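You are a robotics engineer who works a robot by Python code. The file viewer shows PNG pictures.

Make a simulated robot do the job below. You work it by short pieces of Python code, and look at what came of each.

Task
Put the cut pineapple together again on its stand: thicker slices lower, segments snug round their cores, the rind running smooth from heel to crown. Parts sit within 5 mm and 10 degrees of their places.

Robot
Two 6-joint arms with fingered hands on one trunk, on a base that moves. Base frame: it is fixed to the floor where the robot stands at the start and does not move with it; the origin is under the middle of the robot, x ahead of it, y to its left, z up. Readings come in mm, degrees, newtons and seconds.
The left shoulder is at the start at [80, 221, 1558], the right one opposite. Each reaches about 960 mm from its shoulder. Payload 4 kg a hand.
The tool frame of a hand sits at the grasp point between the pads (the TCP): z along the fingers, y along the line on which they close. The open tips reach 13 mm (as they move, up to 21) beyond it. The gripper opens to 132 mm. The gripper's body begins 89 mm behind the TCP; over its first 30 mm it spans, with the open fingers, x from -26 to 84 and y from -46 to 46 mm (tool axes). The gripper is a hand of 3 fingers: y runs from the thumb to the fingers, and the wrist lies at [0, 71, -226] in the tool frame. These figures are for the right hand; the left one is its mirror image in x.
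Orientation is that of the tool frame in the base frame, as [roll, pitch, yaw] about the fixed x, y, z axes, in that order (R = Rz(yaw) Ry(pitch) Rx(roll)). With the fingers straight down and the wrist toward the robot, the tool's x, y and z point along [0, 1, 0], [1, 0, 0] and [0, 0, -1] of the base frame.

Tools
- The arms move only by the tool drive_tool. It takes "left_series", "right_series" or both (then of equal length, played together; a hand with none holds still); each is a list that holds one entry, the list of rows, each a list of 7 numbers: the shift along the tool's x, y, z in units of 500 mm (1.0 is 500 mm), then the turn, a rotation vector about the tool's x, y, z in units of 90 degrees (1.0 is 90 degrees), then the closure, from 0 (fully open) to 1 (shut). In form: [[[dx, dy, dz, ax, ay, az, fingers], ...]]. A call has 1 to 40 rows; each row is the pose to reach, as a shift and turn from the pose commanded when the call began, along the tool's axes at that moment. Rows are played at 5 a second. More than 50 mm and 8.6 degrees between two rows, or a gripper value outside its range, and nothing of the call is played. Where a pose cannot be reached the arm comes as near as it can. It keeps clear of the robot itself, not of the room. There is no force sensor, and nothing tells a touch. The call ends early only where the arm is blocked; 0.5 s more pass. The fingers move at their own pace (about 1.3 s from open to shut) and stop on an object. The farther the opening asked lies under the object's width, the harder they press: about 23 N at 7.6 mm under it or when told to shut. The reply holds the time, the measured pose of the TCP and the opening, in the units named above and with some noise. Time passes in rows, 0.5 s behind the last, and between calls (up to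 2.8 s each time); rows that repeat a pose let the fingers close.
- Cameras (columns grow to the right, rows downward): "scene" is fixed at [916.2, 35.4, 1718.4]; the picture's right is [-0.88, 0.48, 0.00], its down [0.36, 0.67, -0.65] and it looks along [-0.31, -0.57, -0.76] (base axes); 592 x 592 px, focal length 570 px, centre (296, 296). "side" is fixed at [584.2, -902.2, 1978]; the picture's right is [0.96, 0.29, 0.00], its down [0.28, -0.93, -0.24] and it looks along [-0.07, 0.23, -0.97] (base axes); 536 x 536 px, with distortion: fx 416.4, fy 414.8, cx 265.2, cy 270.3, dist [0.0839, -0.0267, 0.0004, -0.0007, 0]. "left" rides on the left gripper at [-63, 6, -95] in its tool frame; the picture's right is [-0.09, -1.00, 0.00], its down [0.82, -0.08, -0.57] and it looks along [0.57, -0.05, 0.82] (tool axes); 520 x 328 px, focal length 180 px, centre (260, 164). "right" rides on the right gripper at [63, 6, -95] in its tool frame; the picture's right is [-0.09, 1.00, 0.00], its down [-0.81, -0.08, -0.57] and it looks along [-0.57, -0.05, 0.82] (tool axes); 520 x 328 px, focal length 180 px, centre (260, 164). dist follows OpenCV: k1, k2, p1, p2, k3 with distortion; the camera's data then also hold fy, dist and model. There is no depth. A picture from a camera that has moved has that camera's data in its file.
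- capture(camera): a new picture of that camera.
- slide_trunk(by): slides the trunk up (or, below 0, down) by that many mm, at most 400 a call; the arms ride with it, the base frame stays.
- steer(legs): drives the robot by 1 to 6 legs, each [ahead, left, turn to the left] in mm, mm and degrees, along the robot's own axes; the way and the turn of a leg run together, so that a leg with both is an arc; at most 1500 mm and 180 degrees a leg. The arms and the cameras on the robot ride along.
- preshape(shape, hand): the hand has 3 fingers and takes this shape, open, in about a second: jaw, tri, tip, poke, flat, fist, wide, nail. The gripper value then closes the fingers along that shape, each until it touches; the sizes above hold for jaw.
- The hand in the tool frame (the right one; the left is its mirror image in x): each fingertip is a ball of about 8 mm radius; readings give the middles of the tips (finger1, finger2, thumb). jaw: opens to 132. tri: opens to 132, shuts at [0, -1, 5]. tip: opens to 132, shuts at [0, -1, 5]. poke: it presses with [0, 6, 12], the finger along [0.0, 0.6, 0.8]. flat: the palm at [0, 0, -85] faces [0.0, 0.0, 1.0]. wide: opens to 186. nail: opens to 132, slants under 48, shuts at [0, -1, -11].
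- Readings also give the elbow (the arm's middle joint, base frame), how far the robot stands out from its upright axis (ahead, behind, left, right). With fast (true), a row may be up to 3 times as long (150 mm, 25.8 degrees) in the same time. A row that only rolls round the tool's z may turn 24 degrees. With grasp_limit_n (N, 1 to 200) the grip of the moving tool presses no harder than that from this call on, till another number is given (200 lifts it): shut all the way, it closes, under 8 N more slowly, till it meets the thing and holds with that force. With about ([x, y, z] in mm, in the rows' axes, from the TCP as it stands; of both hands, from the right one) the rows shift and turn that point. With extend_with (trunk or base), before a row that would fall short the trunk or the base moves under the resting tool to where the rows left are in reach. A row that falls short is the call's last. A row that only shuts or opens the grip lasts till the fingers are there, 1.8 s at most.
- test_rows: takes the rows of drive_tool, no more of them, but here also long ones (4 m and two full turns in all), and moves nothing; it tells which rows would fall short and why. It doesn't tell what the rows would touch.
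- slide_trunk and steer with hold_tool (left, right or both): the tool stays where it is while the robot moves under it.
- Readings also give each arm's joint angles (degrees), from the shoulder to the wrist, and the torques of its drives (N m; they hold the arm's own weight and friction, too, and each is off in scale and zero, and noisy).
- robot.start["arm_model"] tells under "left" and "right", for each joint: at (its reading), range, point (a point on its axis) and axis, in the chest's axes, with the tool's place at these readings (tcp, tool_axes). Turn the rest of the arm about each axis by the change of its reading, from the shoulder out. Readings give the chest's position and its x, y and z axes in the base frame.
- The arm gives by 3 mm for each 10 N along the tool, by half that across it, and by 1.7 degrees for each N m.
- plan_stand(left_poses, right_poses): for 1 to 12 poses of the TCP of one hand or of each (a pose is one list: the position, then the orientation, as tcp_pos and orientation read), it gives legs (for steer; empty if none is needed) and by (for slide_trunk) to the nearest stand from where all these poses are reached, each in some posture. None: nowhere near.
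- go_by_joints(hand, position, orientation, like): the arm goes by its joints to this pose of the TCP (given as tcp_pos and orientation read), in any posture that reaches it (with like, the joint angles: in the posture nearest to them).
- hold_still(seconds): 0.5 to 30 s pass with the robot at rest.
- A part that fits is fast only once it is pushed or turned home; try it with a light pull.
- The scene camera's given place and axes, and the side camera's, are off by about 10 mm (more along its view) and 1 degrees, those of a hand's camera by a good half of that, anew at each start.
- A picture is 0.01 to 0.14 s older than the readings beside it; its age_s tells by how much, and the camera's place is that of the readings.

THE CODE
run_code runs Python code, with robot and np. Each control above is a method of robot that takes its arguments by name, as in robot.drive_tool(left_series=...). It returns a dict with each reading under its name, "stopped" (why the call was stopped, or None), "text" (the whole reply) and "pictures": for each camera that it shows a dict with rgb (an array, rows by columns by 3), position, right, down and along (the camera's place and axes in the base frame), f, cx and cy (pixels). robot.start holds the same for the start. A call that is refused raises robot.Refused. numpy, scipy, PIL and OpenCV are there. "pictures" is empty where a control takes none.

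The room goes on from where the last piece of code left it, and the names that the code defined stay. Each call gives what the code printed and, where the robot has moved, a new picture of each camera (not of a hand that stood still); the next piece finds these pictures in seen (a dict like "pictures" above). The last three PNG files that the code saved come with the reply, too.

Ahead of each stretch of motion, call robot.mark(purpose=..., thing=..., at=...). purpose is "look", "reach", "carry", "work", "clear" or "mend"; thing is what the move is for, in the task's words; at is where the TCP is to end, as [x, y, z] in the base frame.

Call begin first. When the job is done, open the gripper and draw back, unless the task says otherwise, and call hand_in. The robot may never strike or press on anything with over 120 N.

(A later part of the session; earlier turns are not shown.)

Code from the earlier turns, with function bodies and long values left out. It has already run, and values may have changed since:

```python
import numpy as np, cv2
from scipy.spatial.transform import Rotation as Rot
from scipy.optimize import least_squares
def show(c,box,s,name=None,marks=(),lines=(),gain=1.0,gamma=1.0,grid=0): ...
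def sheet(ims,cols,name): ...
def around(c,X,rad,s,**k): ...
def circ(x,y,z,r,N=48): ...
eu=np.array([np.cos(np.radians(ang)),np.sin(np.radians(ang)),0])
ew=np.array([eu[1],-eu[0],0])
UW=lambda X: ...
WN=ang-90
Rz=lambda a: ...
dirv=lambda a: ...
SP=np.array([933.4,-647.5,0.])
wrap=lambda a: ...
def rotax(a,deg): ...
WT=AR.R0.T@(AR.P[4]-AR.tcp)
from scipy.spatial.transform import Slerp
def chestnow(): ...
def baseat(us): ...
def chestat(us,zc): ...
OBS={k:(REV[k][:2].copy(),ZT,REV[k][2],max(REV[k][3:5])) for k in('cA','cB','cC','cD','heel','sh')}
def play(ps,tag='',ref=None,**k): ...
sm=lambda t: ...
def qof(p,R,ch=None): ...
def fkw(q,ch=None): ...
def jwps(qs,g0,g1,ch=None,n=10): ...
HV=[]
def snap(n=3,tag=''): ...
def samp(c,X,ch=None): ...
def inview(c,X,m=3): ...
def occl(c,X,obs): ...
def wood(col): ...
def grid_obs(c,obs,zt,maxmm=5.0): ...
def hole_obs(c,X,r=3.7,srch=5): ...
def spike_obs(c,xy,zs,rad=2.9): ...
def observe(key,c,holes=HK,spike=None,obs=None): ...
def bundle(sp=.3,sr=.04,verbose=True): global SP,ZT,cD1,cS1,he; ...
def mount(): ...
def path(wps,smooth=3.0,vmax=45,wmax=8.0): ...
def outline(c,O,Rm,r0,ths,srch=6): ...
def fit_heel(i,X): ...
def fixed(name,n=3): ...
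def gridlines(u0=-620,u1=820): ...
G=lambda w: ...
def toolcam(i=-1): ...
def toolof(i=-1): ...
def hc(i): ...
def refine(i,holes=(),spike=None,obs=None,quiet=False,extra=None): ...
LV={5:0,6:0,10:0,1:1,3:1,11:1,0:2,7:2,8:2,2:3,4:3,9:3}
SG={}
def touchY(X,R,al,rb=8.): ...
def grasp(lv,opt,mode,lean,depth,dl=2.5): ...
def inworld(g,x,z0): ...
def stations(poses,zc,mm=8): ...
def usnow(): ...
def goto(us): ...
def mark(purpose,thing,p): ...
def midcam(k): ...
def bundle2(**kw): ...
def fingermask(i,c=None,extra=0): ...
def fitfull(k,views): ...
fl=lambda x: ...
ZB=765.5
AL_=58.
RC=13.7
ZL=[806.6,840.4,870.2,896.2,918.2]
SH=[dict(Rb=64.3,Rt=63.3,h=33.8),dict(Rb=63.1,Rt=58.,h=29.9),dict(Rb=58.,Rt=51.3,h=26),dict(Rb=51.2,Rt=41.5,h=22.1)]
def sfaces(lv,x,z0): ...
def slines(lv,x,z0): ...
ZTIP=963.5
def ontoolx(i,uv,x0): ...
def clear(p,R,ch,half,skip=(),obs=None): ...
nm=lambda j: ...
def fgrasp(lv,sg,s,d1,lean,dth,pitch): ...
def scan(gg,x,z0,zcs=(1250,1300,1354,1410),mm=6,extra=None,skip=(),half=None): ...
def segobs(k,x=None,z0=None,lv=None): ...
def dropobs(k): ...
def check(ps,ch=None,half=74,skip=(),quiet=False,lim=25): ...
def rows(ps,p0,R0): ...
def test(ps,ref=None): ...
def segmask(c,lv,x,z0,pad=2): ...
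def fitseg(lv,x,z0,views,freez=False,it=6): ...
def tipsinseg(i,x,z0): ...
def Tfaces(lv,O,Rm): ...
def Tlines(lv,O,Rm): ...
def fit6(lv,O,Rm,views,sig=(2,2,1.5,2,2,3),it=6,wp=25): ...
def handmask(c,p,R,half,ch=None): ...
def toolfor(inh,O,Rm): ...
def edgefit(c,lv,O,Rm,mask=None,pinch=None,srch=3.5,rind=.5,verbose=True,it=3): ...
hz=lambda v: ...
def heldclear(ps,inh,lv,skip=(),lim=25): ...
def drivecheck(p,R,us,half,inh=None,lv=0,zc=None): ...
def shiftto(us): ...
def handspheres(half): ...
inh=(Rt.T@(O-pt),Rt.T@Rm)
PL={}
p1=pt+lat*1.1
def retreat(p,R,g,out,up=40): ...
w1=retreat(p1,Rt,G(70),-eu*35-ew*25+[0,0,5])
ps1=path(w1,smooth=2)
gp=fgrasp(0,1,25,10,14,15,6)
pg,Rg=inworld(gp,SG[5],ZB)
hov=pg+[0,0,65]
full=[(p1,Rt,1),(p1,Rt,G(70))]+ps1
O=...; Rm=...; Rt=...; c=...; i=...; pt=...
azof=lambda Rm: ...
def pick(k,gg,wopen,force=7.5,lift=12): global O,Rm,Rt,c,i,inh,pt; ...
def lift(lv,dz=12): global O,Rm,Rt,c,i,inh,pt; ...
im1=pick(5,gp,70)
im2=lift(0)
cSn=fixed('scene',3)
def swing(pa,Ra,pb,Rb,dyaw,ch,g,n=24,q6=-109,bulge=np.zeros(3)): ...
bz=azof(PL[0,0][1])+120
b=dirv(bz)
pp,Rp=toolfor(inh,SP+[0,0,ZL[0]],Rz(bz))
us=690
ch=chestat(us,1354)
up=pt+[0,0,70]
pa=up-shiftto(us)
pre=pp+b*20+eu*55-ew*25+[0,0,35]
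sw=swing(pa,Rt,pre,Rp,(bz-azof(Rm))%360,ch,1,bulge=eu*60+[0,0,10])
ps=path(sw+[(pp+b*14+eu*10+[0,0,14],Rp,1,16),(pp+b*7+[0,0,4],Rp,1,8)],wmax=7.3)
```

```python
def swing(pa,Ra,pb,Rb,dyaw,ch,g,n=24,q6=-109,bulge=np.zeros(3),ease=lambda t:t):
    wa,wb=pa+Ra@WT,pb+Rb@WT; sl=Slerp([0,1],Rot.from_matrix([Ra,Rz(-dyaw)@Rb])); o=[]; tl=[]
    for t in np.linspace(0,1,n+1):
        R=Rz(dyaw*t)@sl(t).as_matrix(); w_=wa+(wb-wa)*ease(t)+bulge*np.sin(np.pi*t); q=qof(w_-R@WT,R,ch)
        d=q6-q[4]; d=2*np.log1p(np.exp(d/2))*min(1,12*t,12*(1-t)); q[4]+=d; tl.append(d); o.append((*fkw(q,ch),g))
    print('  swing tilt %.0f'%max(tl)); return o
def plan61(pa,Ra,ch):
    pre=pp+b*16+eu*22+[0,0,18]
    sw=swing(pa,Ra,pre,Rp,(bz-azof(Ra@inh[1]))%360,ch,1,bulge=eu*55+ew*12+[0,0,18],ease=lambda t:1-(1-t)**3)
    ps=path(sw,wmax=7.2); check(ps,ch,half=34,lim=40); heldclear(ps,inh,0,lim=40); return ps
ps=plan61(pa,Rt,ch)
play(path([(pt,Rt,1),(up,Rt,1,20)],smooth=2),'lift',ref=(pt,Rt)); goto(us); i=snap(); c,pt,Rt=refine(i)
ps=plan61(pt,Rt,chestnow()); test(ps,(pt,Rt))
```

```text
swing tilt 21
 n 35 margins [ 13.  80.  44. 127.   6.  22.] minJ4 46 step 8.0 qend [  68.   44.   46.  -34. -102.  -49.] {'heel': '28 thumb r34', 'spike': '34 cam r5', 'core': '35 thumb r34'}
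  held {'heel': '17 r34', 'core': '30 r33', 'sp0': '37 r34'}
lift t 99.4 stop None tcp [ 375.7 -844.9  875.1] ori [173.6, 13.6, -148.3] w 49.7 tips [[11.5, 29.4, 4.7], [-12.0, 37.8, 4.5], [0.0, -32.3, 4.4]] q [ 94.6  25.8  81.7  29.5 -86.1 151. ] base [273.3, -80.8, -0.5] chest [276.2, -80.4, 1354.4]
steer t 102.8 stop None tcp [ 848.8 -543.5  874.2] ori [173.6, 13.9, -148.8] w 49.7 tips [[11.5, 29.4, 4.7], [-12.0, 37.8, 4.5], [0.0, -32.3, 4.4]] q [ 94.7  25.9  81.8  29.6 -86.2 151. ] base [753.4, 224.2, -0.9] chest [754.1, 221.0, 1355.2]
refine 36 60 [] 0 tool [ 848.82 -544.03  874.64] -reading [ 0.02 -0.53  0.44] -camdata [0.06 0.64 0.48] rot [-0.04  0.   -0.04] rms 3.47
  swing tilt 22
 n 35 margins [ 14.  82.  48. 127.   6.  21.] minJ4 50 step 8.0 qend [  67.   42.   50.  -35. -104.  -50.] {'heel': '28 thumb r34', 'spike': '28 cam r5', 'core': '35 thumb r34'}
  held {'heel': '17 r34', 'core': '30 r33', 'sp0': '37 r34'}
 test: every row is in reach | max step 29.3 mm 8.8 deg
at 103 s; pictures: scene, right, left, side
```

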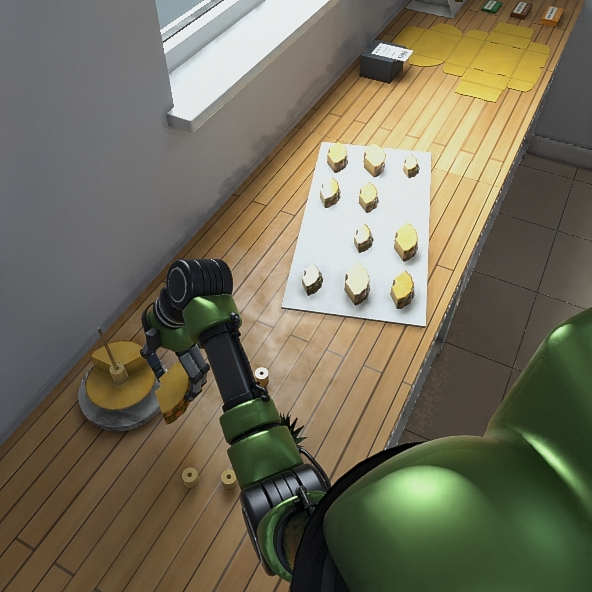

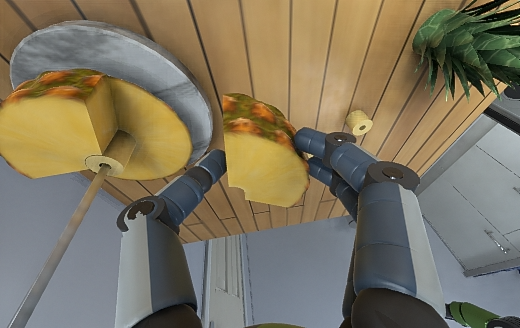

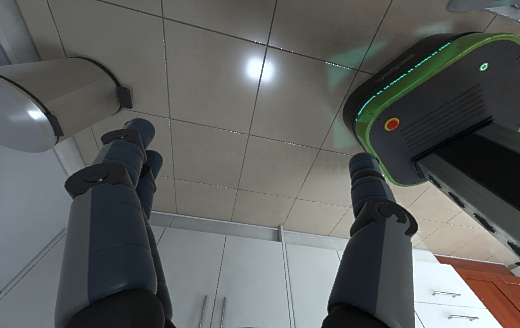

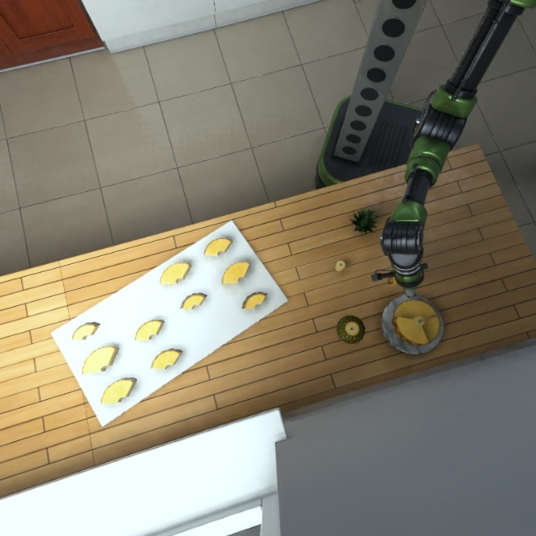

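```python
_grid=grid_obs; GM=[None]
def grid_obs(c,obs,zt,maxmm=5.0):
    o=_grid(c,obs,zt,maxmm)
    if GM[0] is not None and len(o): o=o[~GM[0][o[:,3].astype(int),o[:,2].astype(int)]]
    return o
def heldmask(i,lv,pad=8):
    p,R=toolof(i); c=hc(i); m=np.zeros(c.img.shape[:2],np.uint8)
    for f,_ in Tfaces(lv,p+R@inh[0],R@inh[1]): cv2.fillPoly(m,[np.round(c.proj(f)).astype(np.int32)],1)
    return cv2.dilate(m,np.ones((2*pad+1,2*pad+1),np.uint8))>0
def look(lv=None,holes=(),spike=None):
    global c,pt,Rt,i
    i=snap(); m=cv2.dilate(fingermask(i).astype(np.uint8),np.ones((13,13),np.uint8))>0
    if lv is not None: m|=heldmask(i,lv)
    GM[0]=m
    try: c,pt,Rt=refine(i,holes,spike)
    finally: GM[0]=None
play(ps,'swing',ref=(pt,Rt)); look(0,spike=np.arange(870,950,10))
O,Rm=edgefit(c,0,pt+Rt@inh[0],Rt@inh[1],pinch=hz(Rt[:,1])); print(Rt.T@(O-pt)-inh[0],Rz(-bz)@(O-SP),wrap(bz))
cDn=fixed('side',3); Ls=Tlines(0,O,Rm)+Tlines(0,*PL[0,0])[:1]+[circ(*SP[:2],ZL[0],63.3),circ(*SP[:2],ZL[1],13.1),np.array([SP+[0,0,z] for z in(840,ZTIP)])]
show(c,(140,50,400,280),4.5,'b.png',lines=Ls,gamma=.8); around(cDn,SP+[0,0,830]+eu*30,45,9,name='a.png',lines=Ls,gamma=.7)
```

```text
swing t 110.2 stop None tcp [1005.1 -612.8  850.5] ori [173.9, 13.9, 71.8] w 49.5 tips [[11.5, 29.4, 4.7], [-12.0, 37.8, 4.5], [0.0, -32.3, 4.4]] q [  67.    41.4   51.4  -34.8 -104.3  -50.8] base [753.5, 224.3, -0.9] chest [757.0, 221.8, 1355.6]
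refine 37 32 [] 6 tool [1003.93 -613.43  850.72] -reading [-1.17 -0.63  0.22] -camdata [-0.9   1.   -0.18] rot [-0.07 -0.04  0.04] rms 0.68
 edgefit O [ 967.7 -630.9  823.6] az 6.9 squeeze 5.2% n [46, 14, 37] rms [0.43, 0.67, 1.3]
[ 0.4  0.4 -0.1] [ 37.2  12.  823.6] 4.949047296361357
at 110 s; pictures: scene, right, side, b.png, a.png
```

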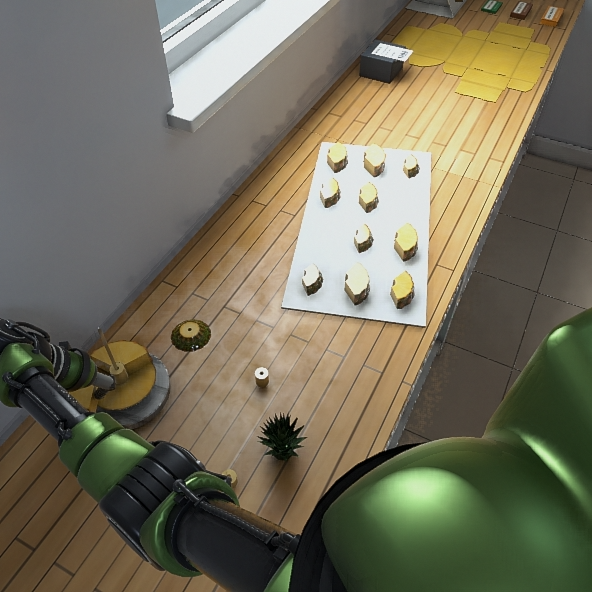

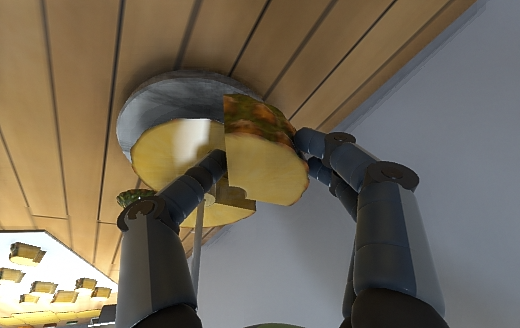

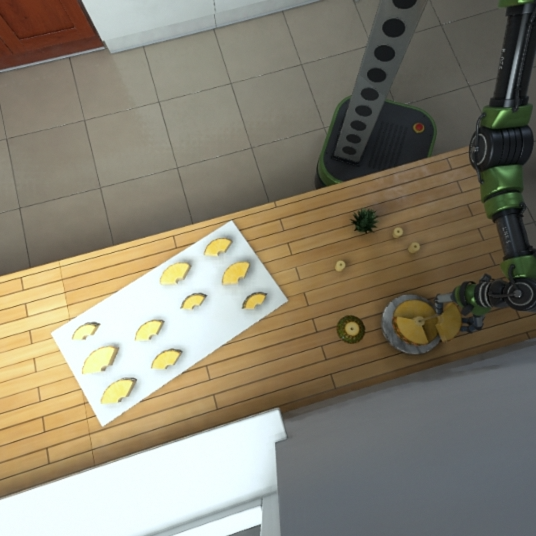

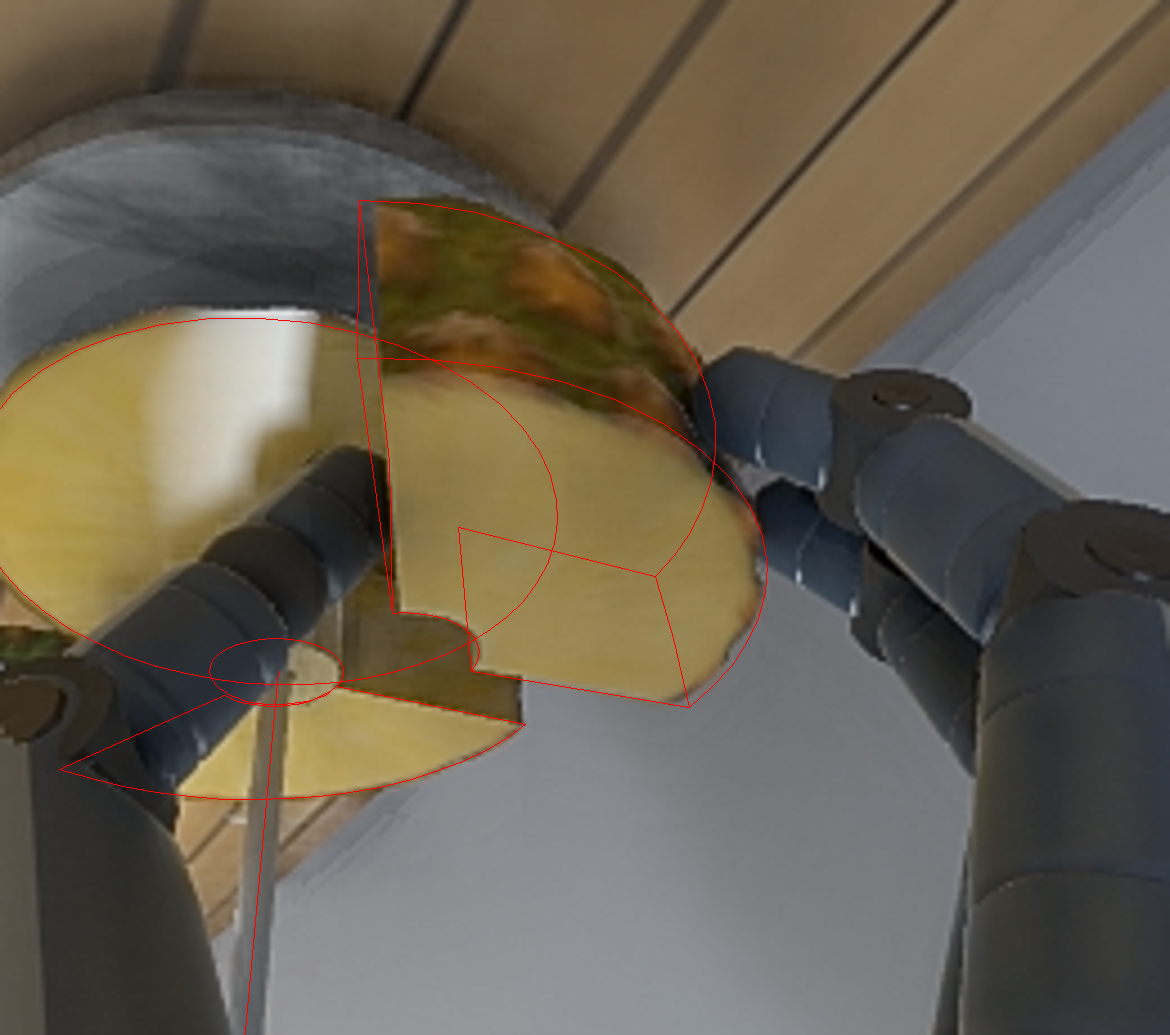

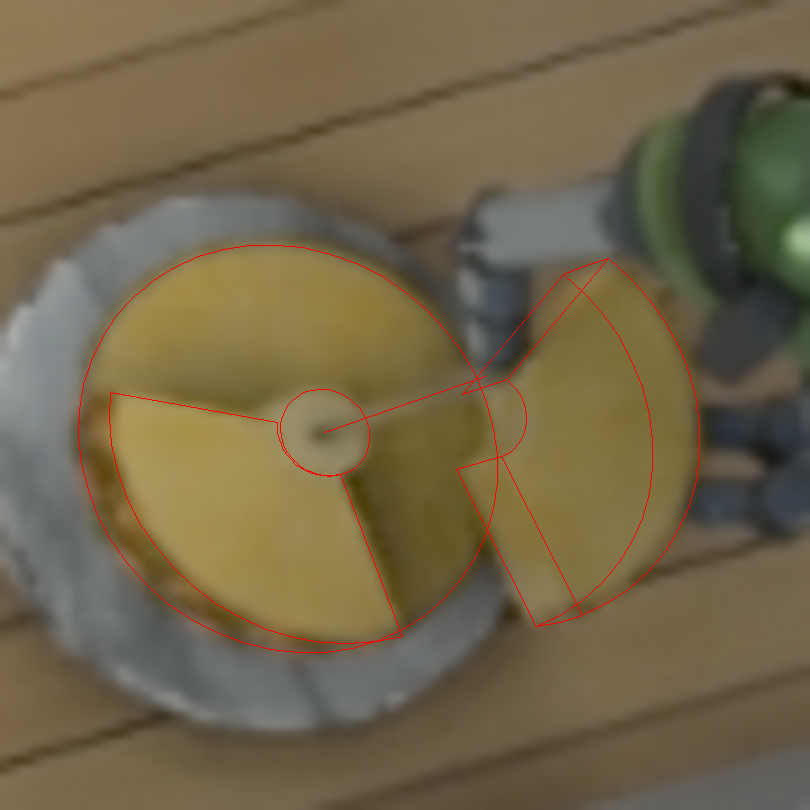

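```python
pp,Rp=toolfor(inh,SP+[0,0,ZL[0]],Rz(bz))
ps=path([(pt,Rt,1),(pp+b*12+eu*4+[0,0,7],Rp,1,14),(pp+b*6+[0,0,3],Rp,1,6)],smooth=2); check(ps,half=34); heldclear(ps,inh,0)
play(ps,'approach',ref=(pt,Rt)); look(0,spike=np.arange(870,950,10))
O0,Rm0=pt+Rt@inh[0],Rt@inh[1]; print(Rz(-bz)@(O0-SP),azof(Rm0))
O,Rm=edgefit(c,0,O0,Rm0,pinch=hz(Rt[:,1]),mask=fingermask(i)); print(Rz(-bz)@(O-SP),wrap(bz))
cDn=fixed('side',3); Ls=Tlines(0,O0,Rm0)[:1]+Tlines(0,*PL[0,0])[:1]+[circ(*SP[:2],ZL[1],13.1),Tlines(0,O0,Rm0)[3]]
old=c.copy(); old.img=HV[35]['cam'].img
sheet([show(c,(190,80,340,230),5,lines=Ls,gamma=.8),show(old,(190,80,340,230),5,lines=Ls[:1]+Ls[3:],gamma=.8)],2,'b.png'); around(cDn,SP+[0,0,830]+eu*15,36,11,name='a.png',lines=Ls,gamma=.7)
```

```text
n 6 margins [ 37.  81.  43. 129.  12. 121.] minJ4 45 step 1.0 qend [ 70.  43.  45. -35. -99. -51.] {'heel': '14 thumb r5', 'spike': '18 thumb r5', 'core': '7 thumb r5'}
  held {'heel': '3 r5', 'spike': '15 r5', 'core': '4 r5', 'sp0': '7 r5'}
approach t 111.8 stop None tcp [ 974.4 -627.1  837.7] ori [173.6, 13.9, 71.8] w 49.5 tips [[11.5, 29.4, 4.7], [-12.0, 37.8, 4.5], [0.0, -32.3, 4.4]] q [ 70.1  42.2  47.8 -34.6 -99.9 -51.6] base [753.4, 224.3, -0.9] chest [756.9, 221.6, 1355.6]
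refine 38 25 [] 5 tool [ 973.8  -628.18  837.12] -reading [-0.6  -1.08 -0.58] -camdata [-1.35  0.01  0.71] rot [-0.07 -0.06  0.12] rms 0.68
[  5.5  -0.4 809.8] 4.817909198141623
 edgefit O [ 935.5 -647.   809.8] az 3.6 squeeze 3.6% n [35, 14, 30] rms [0.45, 1.44, 1.01]
[  3.7  -1.3 809.8] 4.949047296361357
at 112 s; pictures: scene, right, side, b.png, a.png
```

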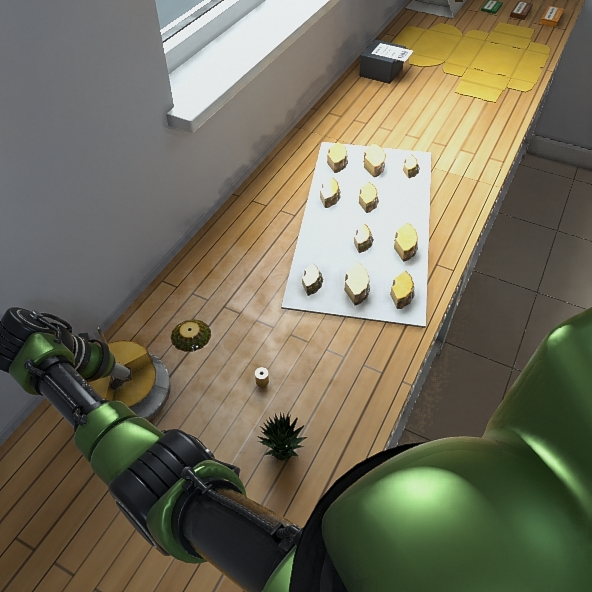

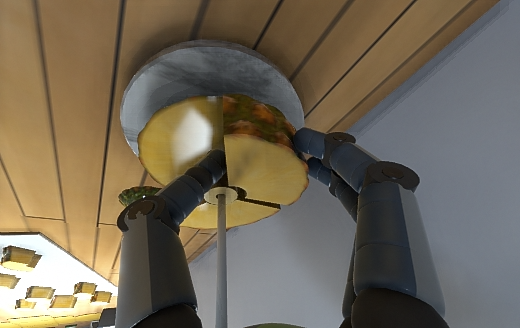

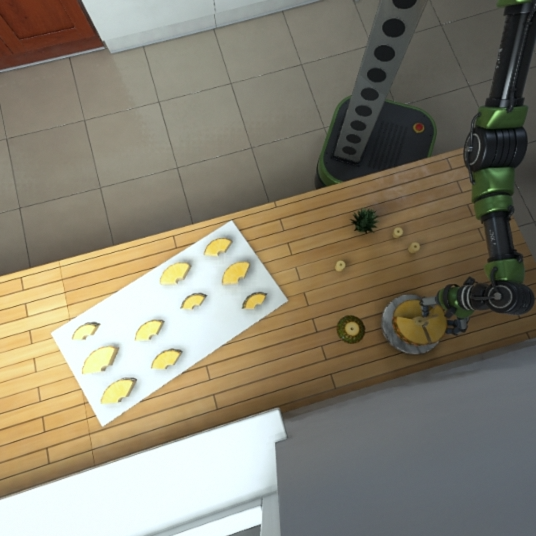

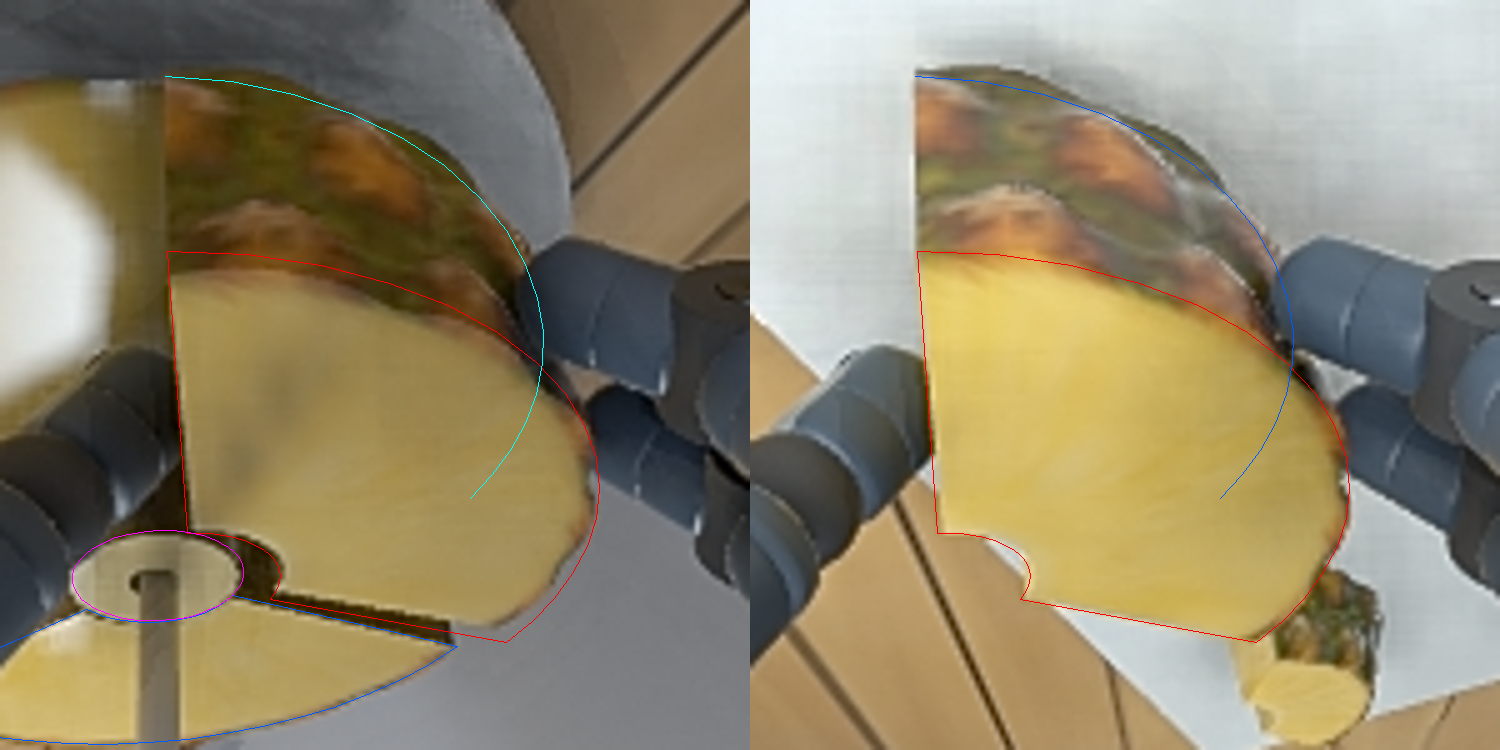

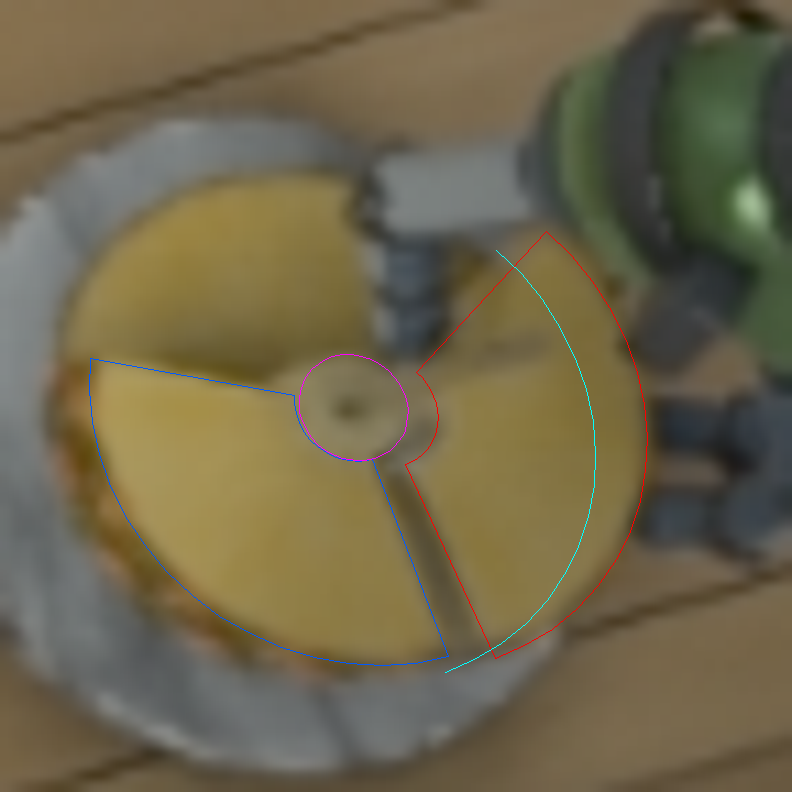

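```python
def corners(lv,sg):
    s_=SH[lv]; h=np.array([0,0,s_['h']])
    return np.array([dirv(sg*AL_)*s_['Rt']+h,dirv(sg*AL_)*s_['Rb'],dirv(sg*AL_)*RC+h,dirv(-sg*AL_)*RC+h,dirv(-sg*AL_)*s_['Rt']+h])
def deltapose(c,O,Rm,Pm,duv,sig=(1.5,1.5,1.5,5,5,3)):
    X=Pm@Rm.T+O; uv=c.proj(X)+duv; m=O+Rm@[35,0,24]
    T_=lambda y:(X-m)@Rot.from_rotvec(np.radians(y[3:])).as_matrix().T+m+y[:3]
    so=least_squares(lambda y:np.r_[((c.proj(T_(y))-uv)/.4).ravel(),y/np.array(sig)],np.zeros(6)); y=so.x; Q=Rot.from_rotvec(np.radians(y[3:])).as_matrix()
    print('delta',y,'res',so.fun[:-6]*.4); return m+y[:3]+Q@(O-m),Q@Rm
duv=(np.array([(171,272),(167,80),(191,529),(275,595),(492,626)])-np.array([(168,252),(166,70),(188,533),(272,599),(505,640)]))/5
O,Rm=deltapose(c,O0,Rm0,corners(0,1),duv); print(Rz(-bz)@(O-SP),O[2],azof(Rm),np.degrees(Rm[:2,2]),(corners(0,1)*[1,1,0]@Rm.T+O)[:,2]-ZL[0])
Ls=Tlines(0,O,Rm); sheet([show(c,(190,80,340,230),5,lines=Ls,gamma=.8),around(cDn,SP+[0,0,830]+eu*15,34,11,lines=Ls,gamma=.7)],2,'a.png')
```

```text
delta [-1.  -2.1 -2.1  2.3 -0.5 -0.2] res [ 0.4 -0.  -0.1 -0.  -0.3  0.5 -0.8 -0.7  0.9  0.1]
[  4.7  -1.3 807.3] 807.2584351625072 4.626341042731153 [-0.5 -2.1] [ 3.   3.   1.2  0.3 -0.8]
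at 112 s; pictures: a.png
```

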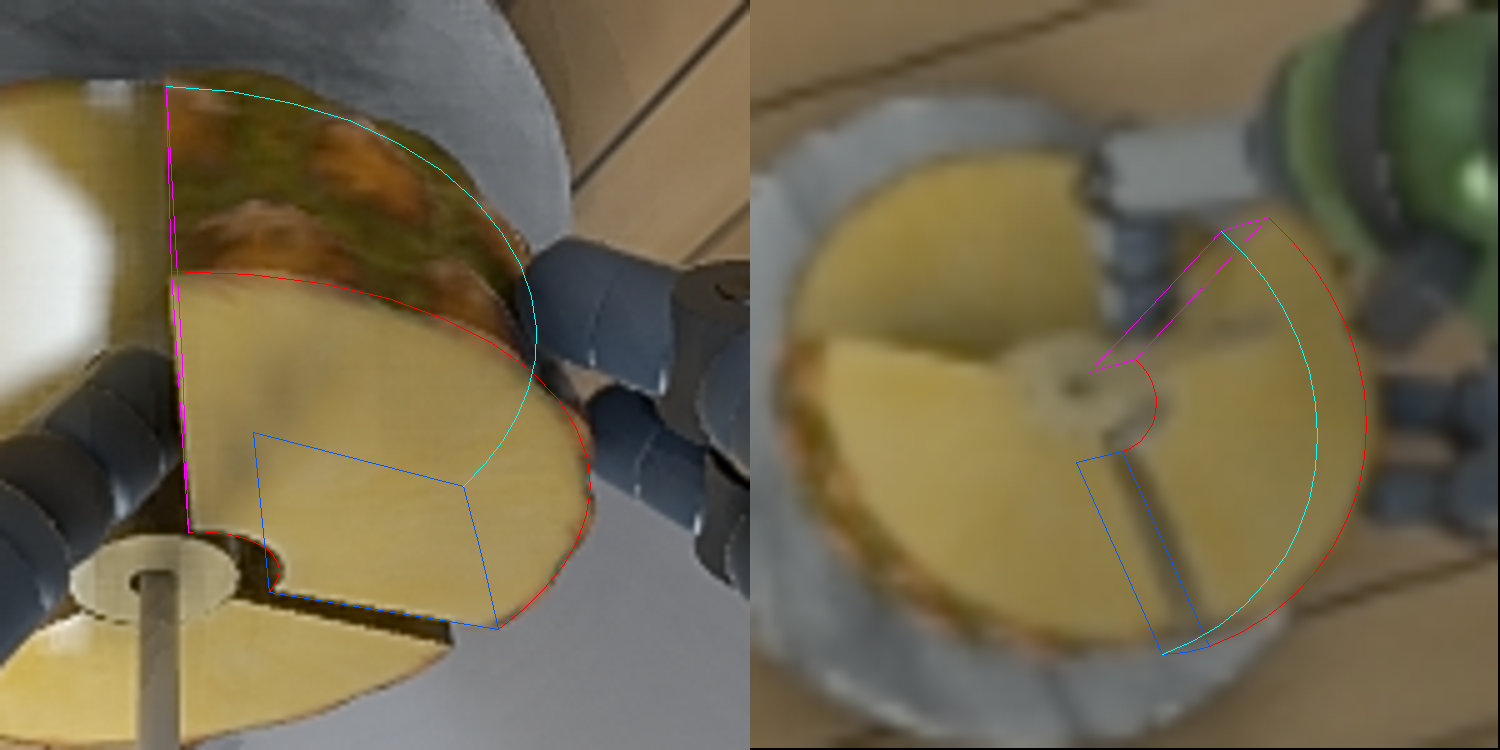

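```python
m=O0+Rm0@[35,0,24]; Q=Rm@Rm0.T; O1=m+Q@(O0-m); inh=(Rt.T@(O1-pt),Rt.T@Rm)
pp,Rp=toolfor(inh,SP+[0,0,ZL[0]],Rz(bz))
ps=path([(pt,Rt,1),(pp+b*1+[0,0,1.3],Rp,1,3),(pp-[0,0,.1],Rp,1,2)],smooth=1.5); check(ps,half=34)
play(ps,'set',ref=(pt,Rt)); look(0,spike=np.arange(870,950,10))
O0,Rm0=pt+Rt@inh[0],Rt@inh[1]; print(Rz(-bz)@(O0-SP),azof(Rm0))
cDn=fixed('side',3); Ls=Tlines(0,SP+[0,0,ZL[0]],Rz(bz))[:1]+Tlines(0,*PL[0,0])[:1]+[circ(*SP[:2],ZL[1],13.1)]
sheet([show(c,(190,80,340,240),5,lines=Ls,gamma=.8),around(cDn,SP+[0,0,830]+eu*10,34,11,lines=Ls,gamma=.7)],2,'a.png')
```

```text
n 5 margins [ 37.  81.  44. 128.  16. 121.] minJ4 46 step 1.0 qend [ 70.  41.  49. -36. -98. -50.] {'heel': '10 thumb r4', 'spike': '15 thumb r4', 'core': '5 thumb r4'}
set t 113.2 stop None tcp [ 969.2 -625.8  833.8] ori [173.3, 16.0, 72.1] w 49.5 tips [[11.9, 28.5, 4.3], [-12.0, 37.8, 4.5], [0.0, -32.3, 4.4]] q [ 70.2  39.9  50.9 -35.6 -98.9 -51.6] base [753.4, 224.3, -0.9] chest [756.9, 221.8, 1355.6]
refine 39 26 [] 5 tool [ 969.26 -627.19  833.52] -reading [ 0.06 -1.39 -0.28] -camdata [ 0.21  0.44 -0.43] rot [ 0.02 -0.04  0.1 ] rms 0.57
[  1.2   0.8 806.6] 5.133671297996092
at 113 s; pictures: scene, right, side, a.png
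```

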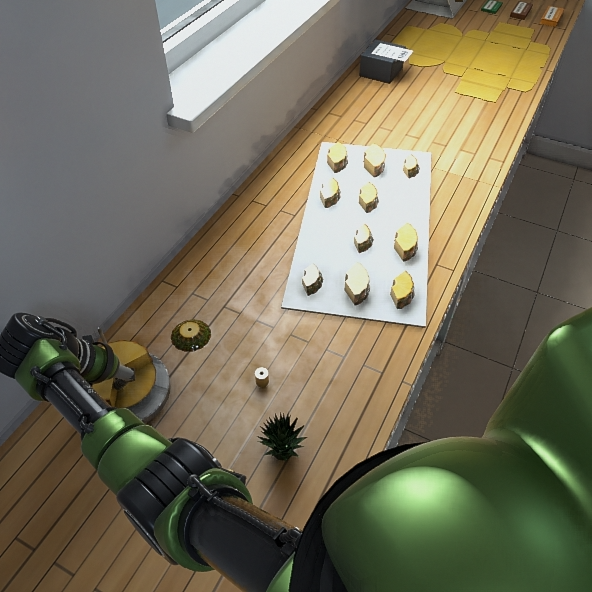

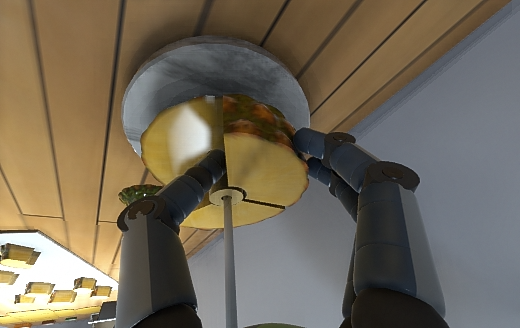

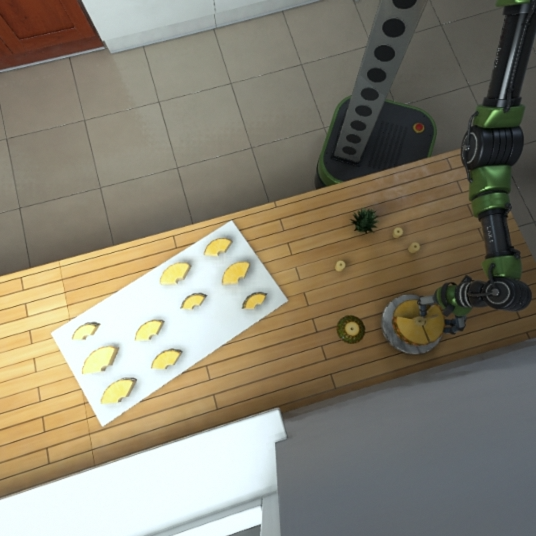

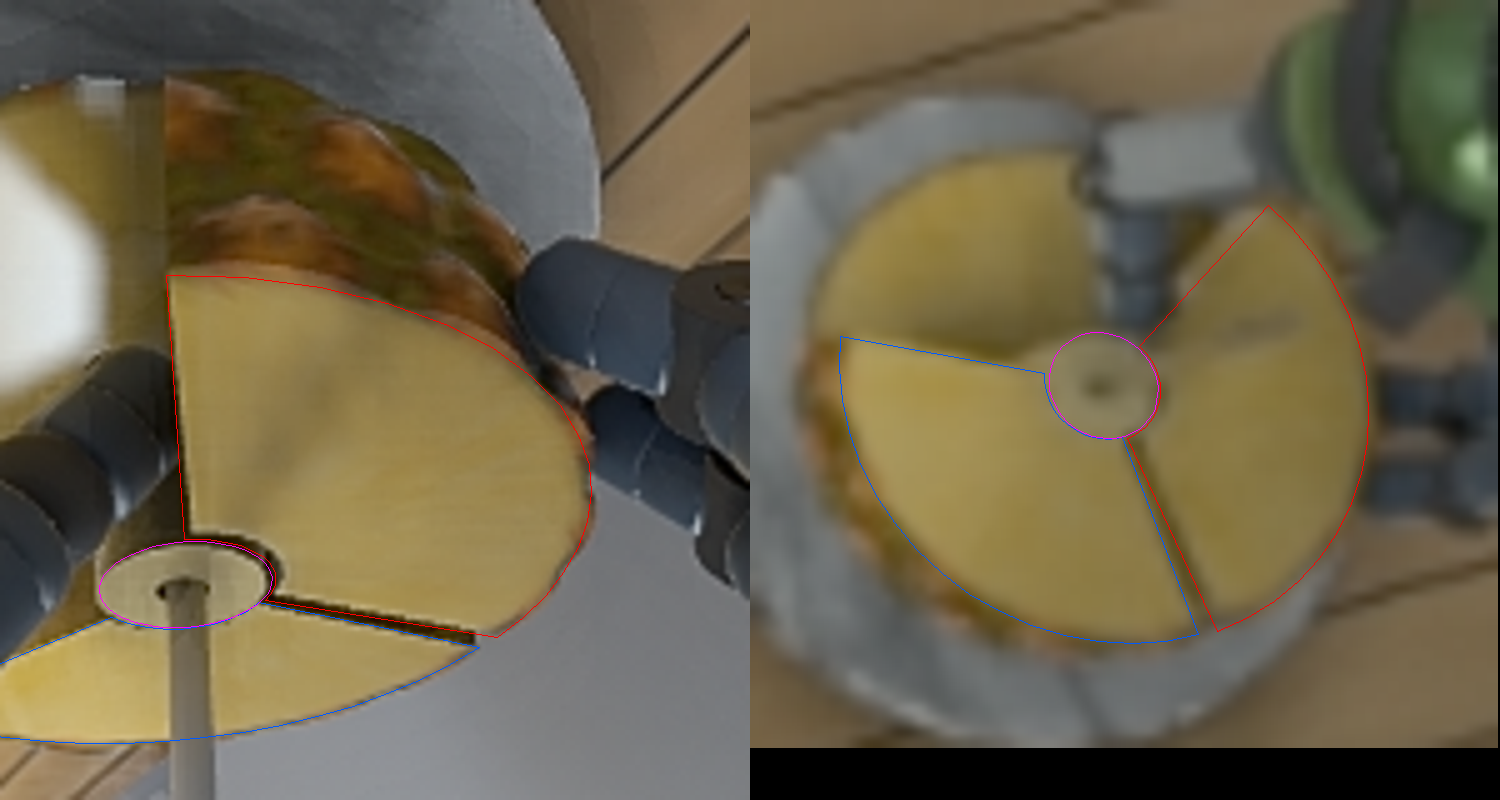

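```python
gf=fgrasp(0,-1,25,10,13,3.5,-3); print(gf[2],gf[3])
print('pick',scan(gf,SG[10],ZB,zcs=(1354,)))
def tilted(lv,sg,bz,tau,d,hA):
    "pose of a segment over its place: cut face A raised by hA, far side lower by the angle tau, d out along the bisector"
    n=dirv(bz+sg*(AL_-90)); ax=np.cross([0,0,1.],n); Q=rotax(ax,tau); Rr=SH[lv]['Rb']-1
    piv=SP+n*Rr+[0,0,ZL[lv]]; O=piv+Q@(-n*Rr); O[2]=ZL[lv]+hA; return O+dirv(bz)*d,Q@Rz(bz)
gin=(gf[1].T@(-gf[0]),gf[1].T); Ot,Rmt=tilted(0,-1,WN+181.2,9,.8,12); pp_,Rp_=toolfor(gin,Ot,Rmt)
OBS.update(segobs('p1',np.r_[SP[:2],bz],ZL[0],0))
print(pp_+Rp_@[0,-gf[2]/2-8,4.5]-[0,0,ZL[1]+8], (slines(0,np.zeros(3),0)[3]@Rmt.T+Ot)[:,2]-ZL[0])
for u in(350,400,450,500): print(u,end=''); check([(pp_,Rp_),(pp_+dirv(WN+181)*60+[0,0,20],Rp_)],chestat(u,1354),half=gf[2]/2+8,lim=40,skip=('stand','heel'))
```

```text
53.300000000001745 [array([70.5, 13. , 29.1]), array([ 70.8, -12.1,  24.2]), array([  6.5, -25.4,  30.3])]
pick 1354 L -700..-125(42@-450) wall 252 spike 814
[ 943.2 -623.4    1.4] [12.  10.7  9.5  8.3  7.1  6.1  5.1  4.2  3.5  2.9  2.4  2.1  2.   2.   2.1  2.5  3. ]
350 n 2 margins [ 60.  68.  38. 161.  57.   8.] minJ4 96 step 13.0 qend [ 46.   2. 109.   1. -58. 164.] {'spike': '14 thumb r0', 'core': '7 thumb r0', 'sp0': '30 thumb r0', 'sp1': '1 thumb r0'}
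400 n 2 margins [ 54.  67.  37. 155.  56.  16.] minJ4 97 step 13.0 qend [ 53.   1. 110.   8. -59. 156.] {'spike': '14 thumb r0', 'core': '7 thumb r0', 'sp0': '30 thumb r0', 'sp1': '1 thumb r0'}
450 n 2 margins [ 46.  67.  37. 149.  55.  24.] minJ4 97 step 13.0 qend [ 61.   1. 110.  15. -60. 148.] {'spike': '14 thumb r0', 'core': '7 thumb r0', 'sp0': '30 thumb r0', 'sp1': '1 thumb r0'}
500 n 2 margins [ 39.  68.  38. 143.  53.  31.] minJ4 95 step 13.0 qend [ 68.   2. 109.  21. -62. 141.] {'spike': '14 thumb r0', 'core': '7 thumb r0', 'sp0': '30 thumb r0', 'sp1': '1 thumb r0'}
at 113 s; pictures: none, as the robot has not moved
```

```python
p1=pt-b*1.3-dirv(bz+90)*.7
w1=retreat(p1,Rt,G(70),eu*30-ew*25+[0,0,0]); ps1=path(w1,smooth=2); check(ps1,half=43,skip=('sp1',))
full=[(p1,Rt,1),(p1,Rt,1),(p1,Rt,G(70))]+ps1
if test(full,(pt,Rt)):
    mark('clear','segment of the lowest slice',w1[-1][0]); play(full,'release',ref=(pt,Rt)); look(spike=np.arange(870,950,10))
    fm=fingermask(i); PL[0,1]=edgefit(c,0,SP+[0,0,ZL[0]],Rz(bz),mask=fm,srch=2); print(Rz(-bz)@(PL[0,1][0]-SP))
    cDn=fixed('side',3); Ls=Tlines(0,*PL[0,1])[:1]+Tlines(0,*PL[0,0])[:1]+[circ(*SP[:2],ZL[1],13.1)]
    sheet([around(c,SP+[0,0,830],75,5,lines=Ls,gamma=.8),around(cDn,SP+[0,0,830]+eu*10,34,11,lines=Ls,gamma=.7)],2,'a.png')
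pg,Rg=inworld(gf,SG[10],ZB); us=-180; hov=pg+[0,0,65]; tr=hov+shiftto(us)
qa=qof(pt,Rt); qb=qof(tr,Rg); print(qa,qb,UW(tr)); ps=path(jwps([qa,qb],G(70),G(70),n=20),wmax=7.8); check(ps,half=43,lim=45); drivecheck(tr,Rg,us,43)
```

```text
n 7 margins [ 37.  84.  48. 127.   5. 116.] minJ4 50 step 5.0 qend [  67.   32.   71.  -37. -110.  -56.] {'heel': '13 thumb r0', 'spike': '19 thumb r0', 'core': '9 thumb r0'}
 test: every row is in reach | max step 15.8 mm 0.0 deg
release t 116.4 stop None tcp [ 977.8 -578.9  871.2] ori [173.3, 16.0, 72.1] w 70.9 tips [[11.2, 42.6, 4.9], [-12.5, 44.6, 5.3], [0.4, -45.5, 4.1]] q [  67.8   31.4   71.9  -37.3 -110.3  -57.3] base [753.4, 224.3, -0.9] chest [756.9, 222.3, 1355.6]
refine 40 50 [] 8 tool [ 977.2  -578.36  872.2 ] -reading [-0.6   0.54  1.  ] -camdata [-0.63 -0.02 -0.08] rot [ 0.03 -0.01  0.04] rms 0.41
 edgefit O [ 930.8 -645.4  806.6] az 4.6 squeeze 0.0% n [46, 14, 37] rms [0.31, 0.31, 0.46]
[ -0.8   0.7 806.6]
[  67.5   31.9   70.6  -37.3 -110.   -56.6] [ 94.6  12.9  96.8  41.7 -91.5  98.2] [424.4 333.2]
 n 27 margins [ 13.  79.  50. 122.   5.  74.] minJ4 71 step 7.0 qend [ 94.  13.  97.  42. -91.  98.] {'heel': '23 thumb r13', 'spike': '-10 finger r10', 'core': '34 thumb r8', 'sp1': '22 thumb r4'}
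  drive {'cB': '58 finger t0.15', 's2': '58 finger t0.45', 's7': '54 finger t0.80', 's10': '49 finger t0.95'}
at 116 s; pictures: scene, right, side, a.png
```

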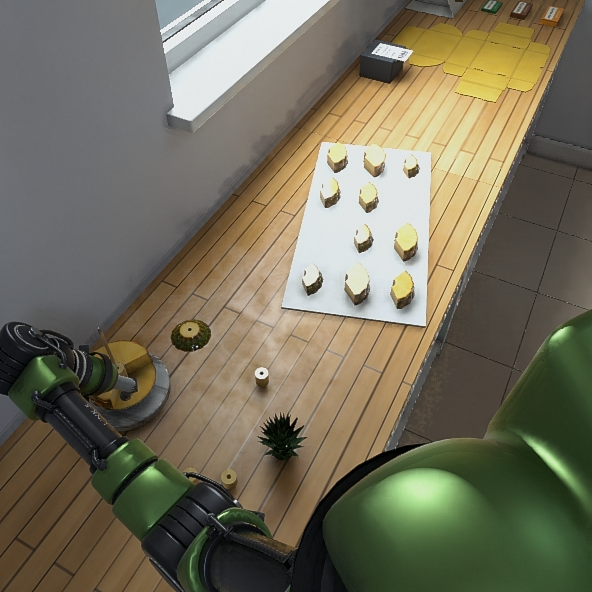

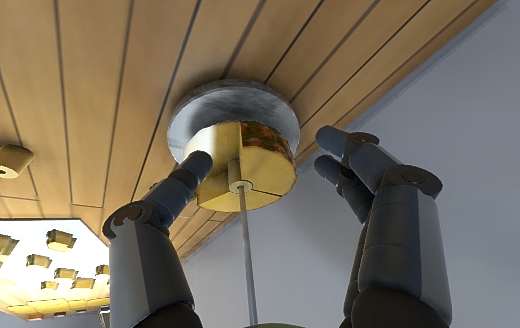

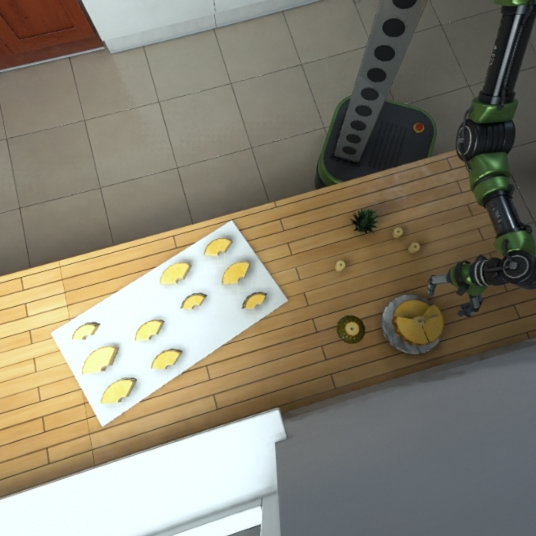

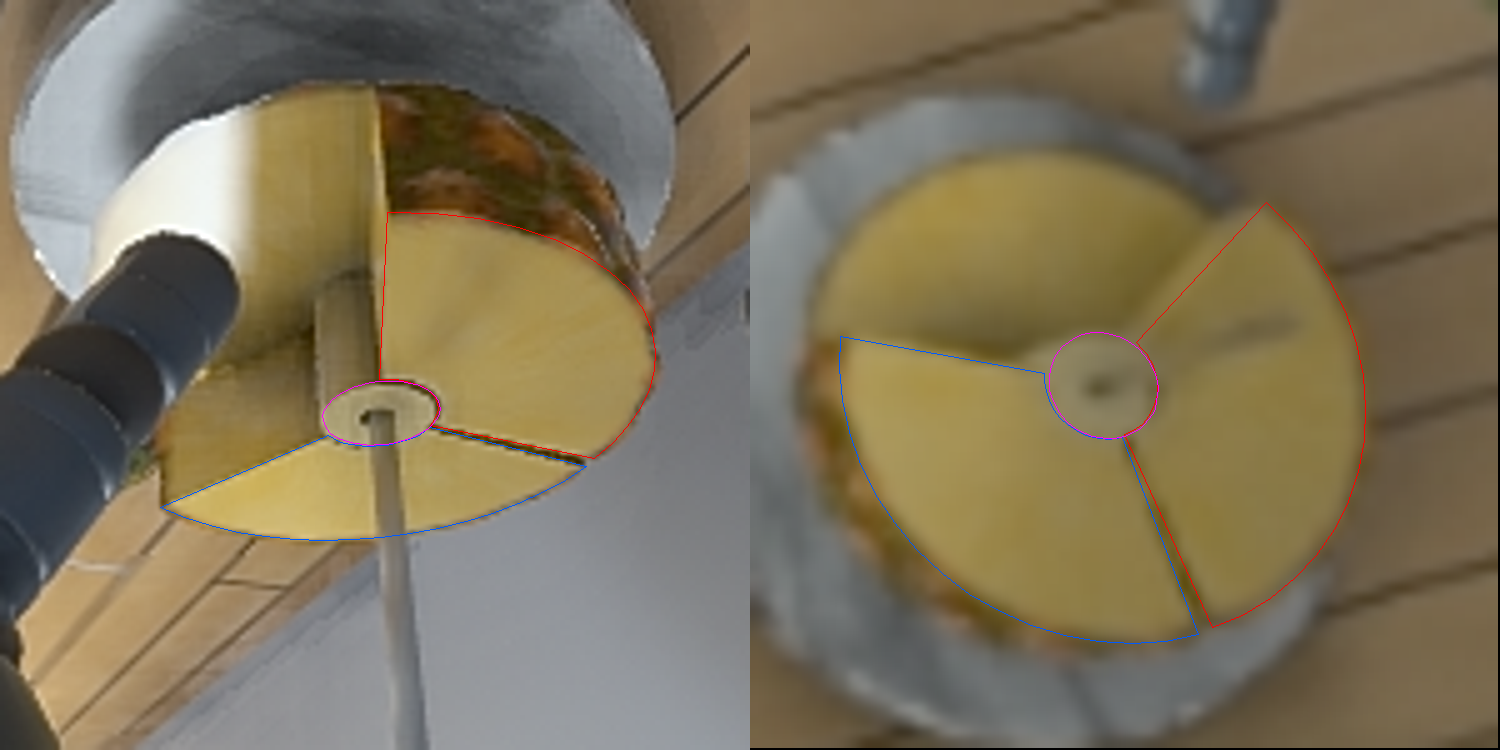

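```python
import inspect
print(pt,eul(Rt) if 'eul' in globals() else Rot.from_matrix(Rt).as_euler('xyz',degrees=True))
print('pg',pg,Rot.from_matrix(Rg).as_euler('xyz',degrees=True),'hov',hov,'tr',tr,'qa',qa,'qb',qb)
print('gf',gf[0],gf[2])
print(eu,ew,WT,usnow(),chestnow()[0], shiftto(-180))
print({k:(np.round(v[0]),v[1],v[2],v[3]) for k,v in OBS.items() if '.' not in k})
```

```text
[ 977.2 -578.4  872.2] [173.3  15.9  72.1]
pg [ 124.1 -993.2  798.4] [-176.9  -13.  -100.7] hov [ 124.1 -993.2  863.4] tr [ 855.3 -516.8  863.4] qa [  67.5   31.9   70.6  -37.3 -110.   -56.6] qb [ 94.6  12.9  96.8  41.7 -91.5  98.2]
gf [ 39.1 -13.3  32.9] 53.300000000001745
[0.8 0.6 0. ] [ 0.6 -0.8  0. ] [  -0.1   70.7 -225.6] 689.5469301653601 [ 756.9  222.3 1355.6] [731.3 476.4   0. ]
{'cB': (array([ 692., -541.]), np.float64(760.7092029298619), np.float64(790.3555684161355), np.float64(13.074974363823529)), 'cC': (array([ 888., -420.]), np.float64(760.7092029298619), np.float64(786.6594068902415), np.float64(13.083854966561704)), 'cD': (array([ 831., -387.]), np.float64(760.7092029298619), np.float64(782.6978128932552), np.float64(13.10544616160034)), 'heel': (array([ 932., -646.]), 780, 806.6, 65), 'sh': (array([ 772., -712.]), np.float64(760.7092029298619), np.float64(780.8332096058741), np.float64(41.65794535638899)), 'stand': (array([ 932., -646.]), np.float64(760.7092029298619), 780.7, 86), 'spike': (array([ 932., -646.]), 780, 963.5, 3), 'crown': (array([ 727., -397.]), 760.5, 875, 48), 'core': (array([ 932., -646.]), 806, 840.4, 13.2)}
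at 116 s; pictures: none, as the robot has not moved
```

```python
ch=chestnow()
for dy in(-172.8,):
  for b in(0,40,80):
    for ez,ename in((lambda t:t,'lin'),(lambda t:1-(1-t)**2,'fast')):
        w=swing(pt,Rt,tr,Rg,dy,ch,G(70),bulge=-ew*b+[0,0,10],ease=ez)
        ps=path(w,smooth=2); print(dy,b,ename); Q=check(ps,half=44,lim=45)
        if Q is not None: P=np.array([p[0] for p in ps]); print('   len',np.linalg.norm(np.diff(P,axis=0),axis=1).sum().round(),'z',P[:,2].min().round(),P[:,2].max().round())
drivecheck(tr,Rg,-180,44)
```

```text
swing tilt 37
-172.8 0 lin
 n 26 margins [ 13.  79.  50. 119.   4.  74.] minJ4 71 step 7.0 qend [ 94.  13.  97.  42. -91.  98.] {'heel': '37 thumb r8', 'spike': '8 finger r8', 'sp1': '28 thumb r9'}
   len 246.0 z 862.0 881.0
  swing tilt 39
-172.8 0 fast
 n 26 margins [ 13.  79.  50. 119.   4.  74.] minJ4 72 step 7.0 qend [ 94.  13.  97.  42. -91.  98.] {'spike': '19 finger r3', 'sp1': '29 finger r2'}
   len 249.0 z 862.0 880.0
  swing tilt 40
-172.8 40 lin
 n 26 margins [ 13.  78.  48. 119.   4.  74.] minJ4 72 step 7.0 qend [ 94.  13.  97.  42. -91.  98.] {'spike': '19 finger r6', 'sp1': '35 finger r1'}
   len 249.0 z 862.0 885.0
  swing tilt 41
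-172.8 40 fast
 n 26 margins [ 12.  76.  45. 119.   4.  74.] minJ4 73 step 8.0 qend [ 94.  13.  97.  42. -91.  98.] {'spike': '34 finger r3', 'sp1': '30 finger r2'}
   len 271.0 z 862.0 883.0
  swing tilt 42
-172.8 80 lin
 n 27 margins [ 13.  74.  42. 119.   4.  74.] minJ4 73 step 7.0 qend [ 94.  13.  97.  42. -91.  98.] {'spike': '35 finger r4', 'sp1': '35 finger r1'}
   len 263.0 z 862.0 888.0
  swing tilt 43
-172.8 80 fast
 n 27 margins [ 10.  72.  39. 118.   4.  74.] minJ4 73 step 8.0 qend [ 94.  13.  97.  42. -91.  98.] {'spike': '43 finger r2', 'crown': '30 thumb r8', 'sp1': '32 finger r1'}
   len 311.0 z 862.0 885.0
  drive {'cB': '58 finger t0.15', 's2': '58 finger t0.45', 's7': '54 finger t0.80', 's10': '49 finger t0.95'}
at 116 s; pictures: none, as the robot has not moved
```

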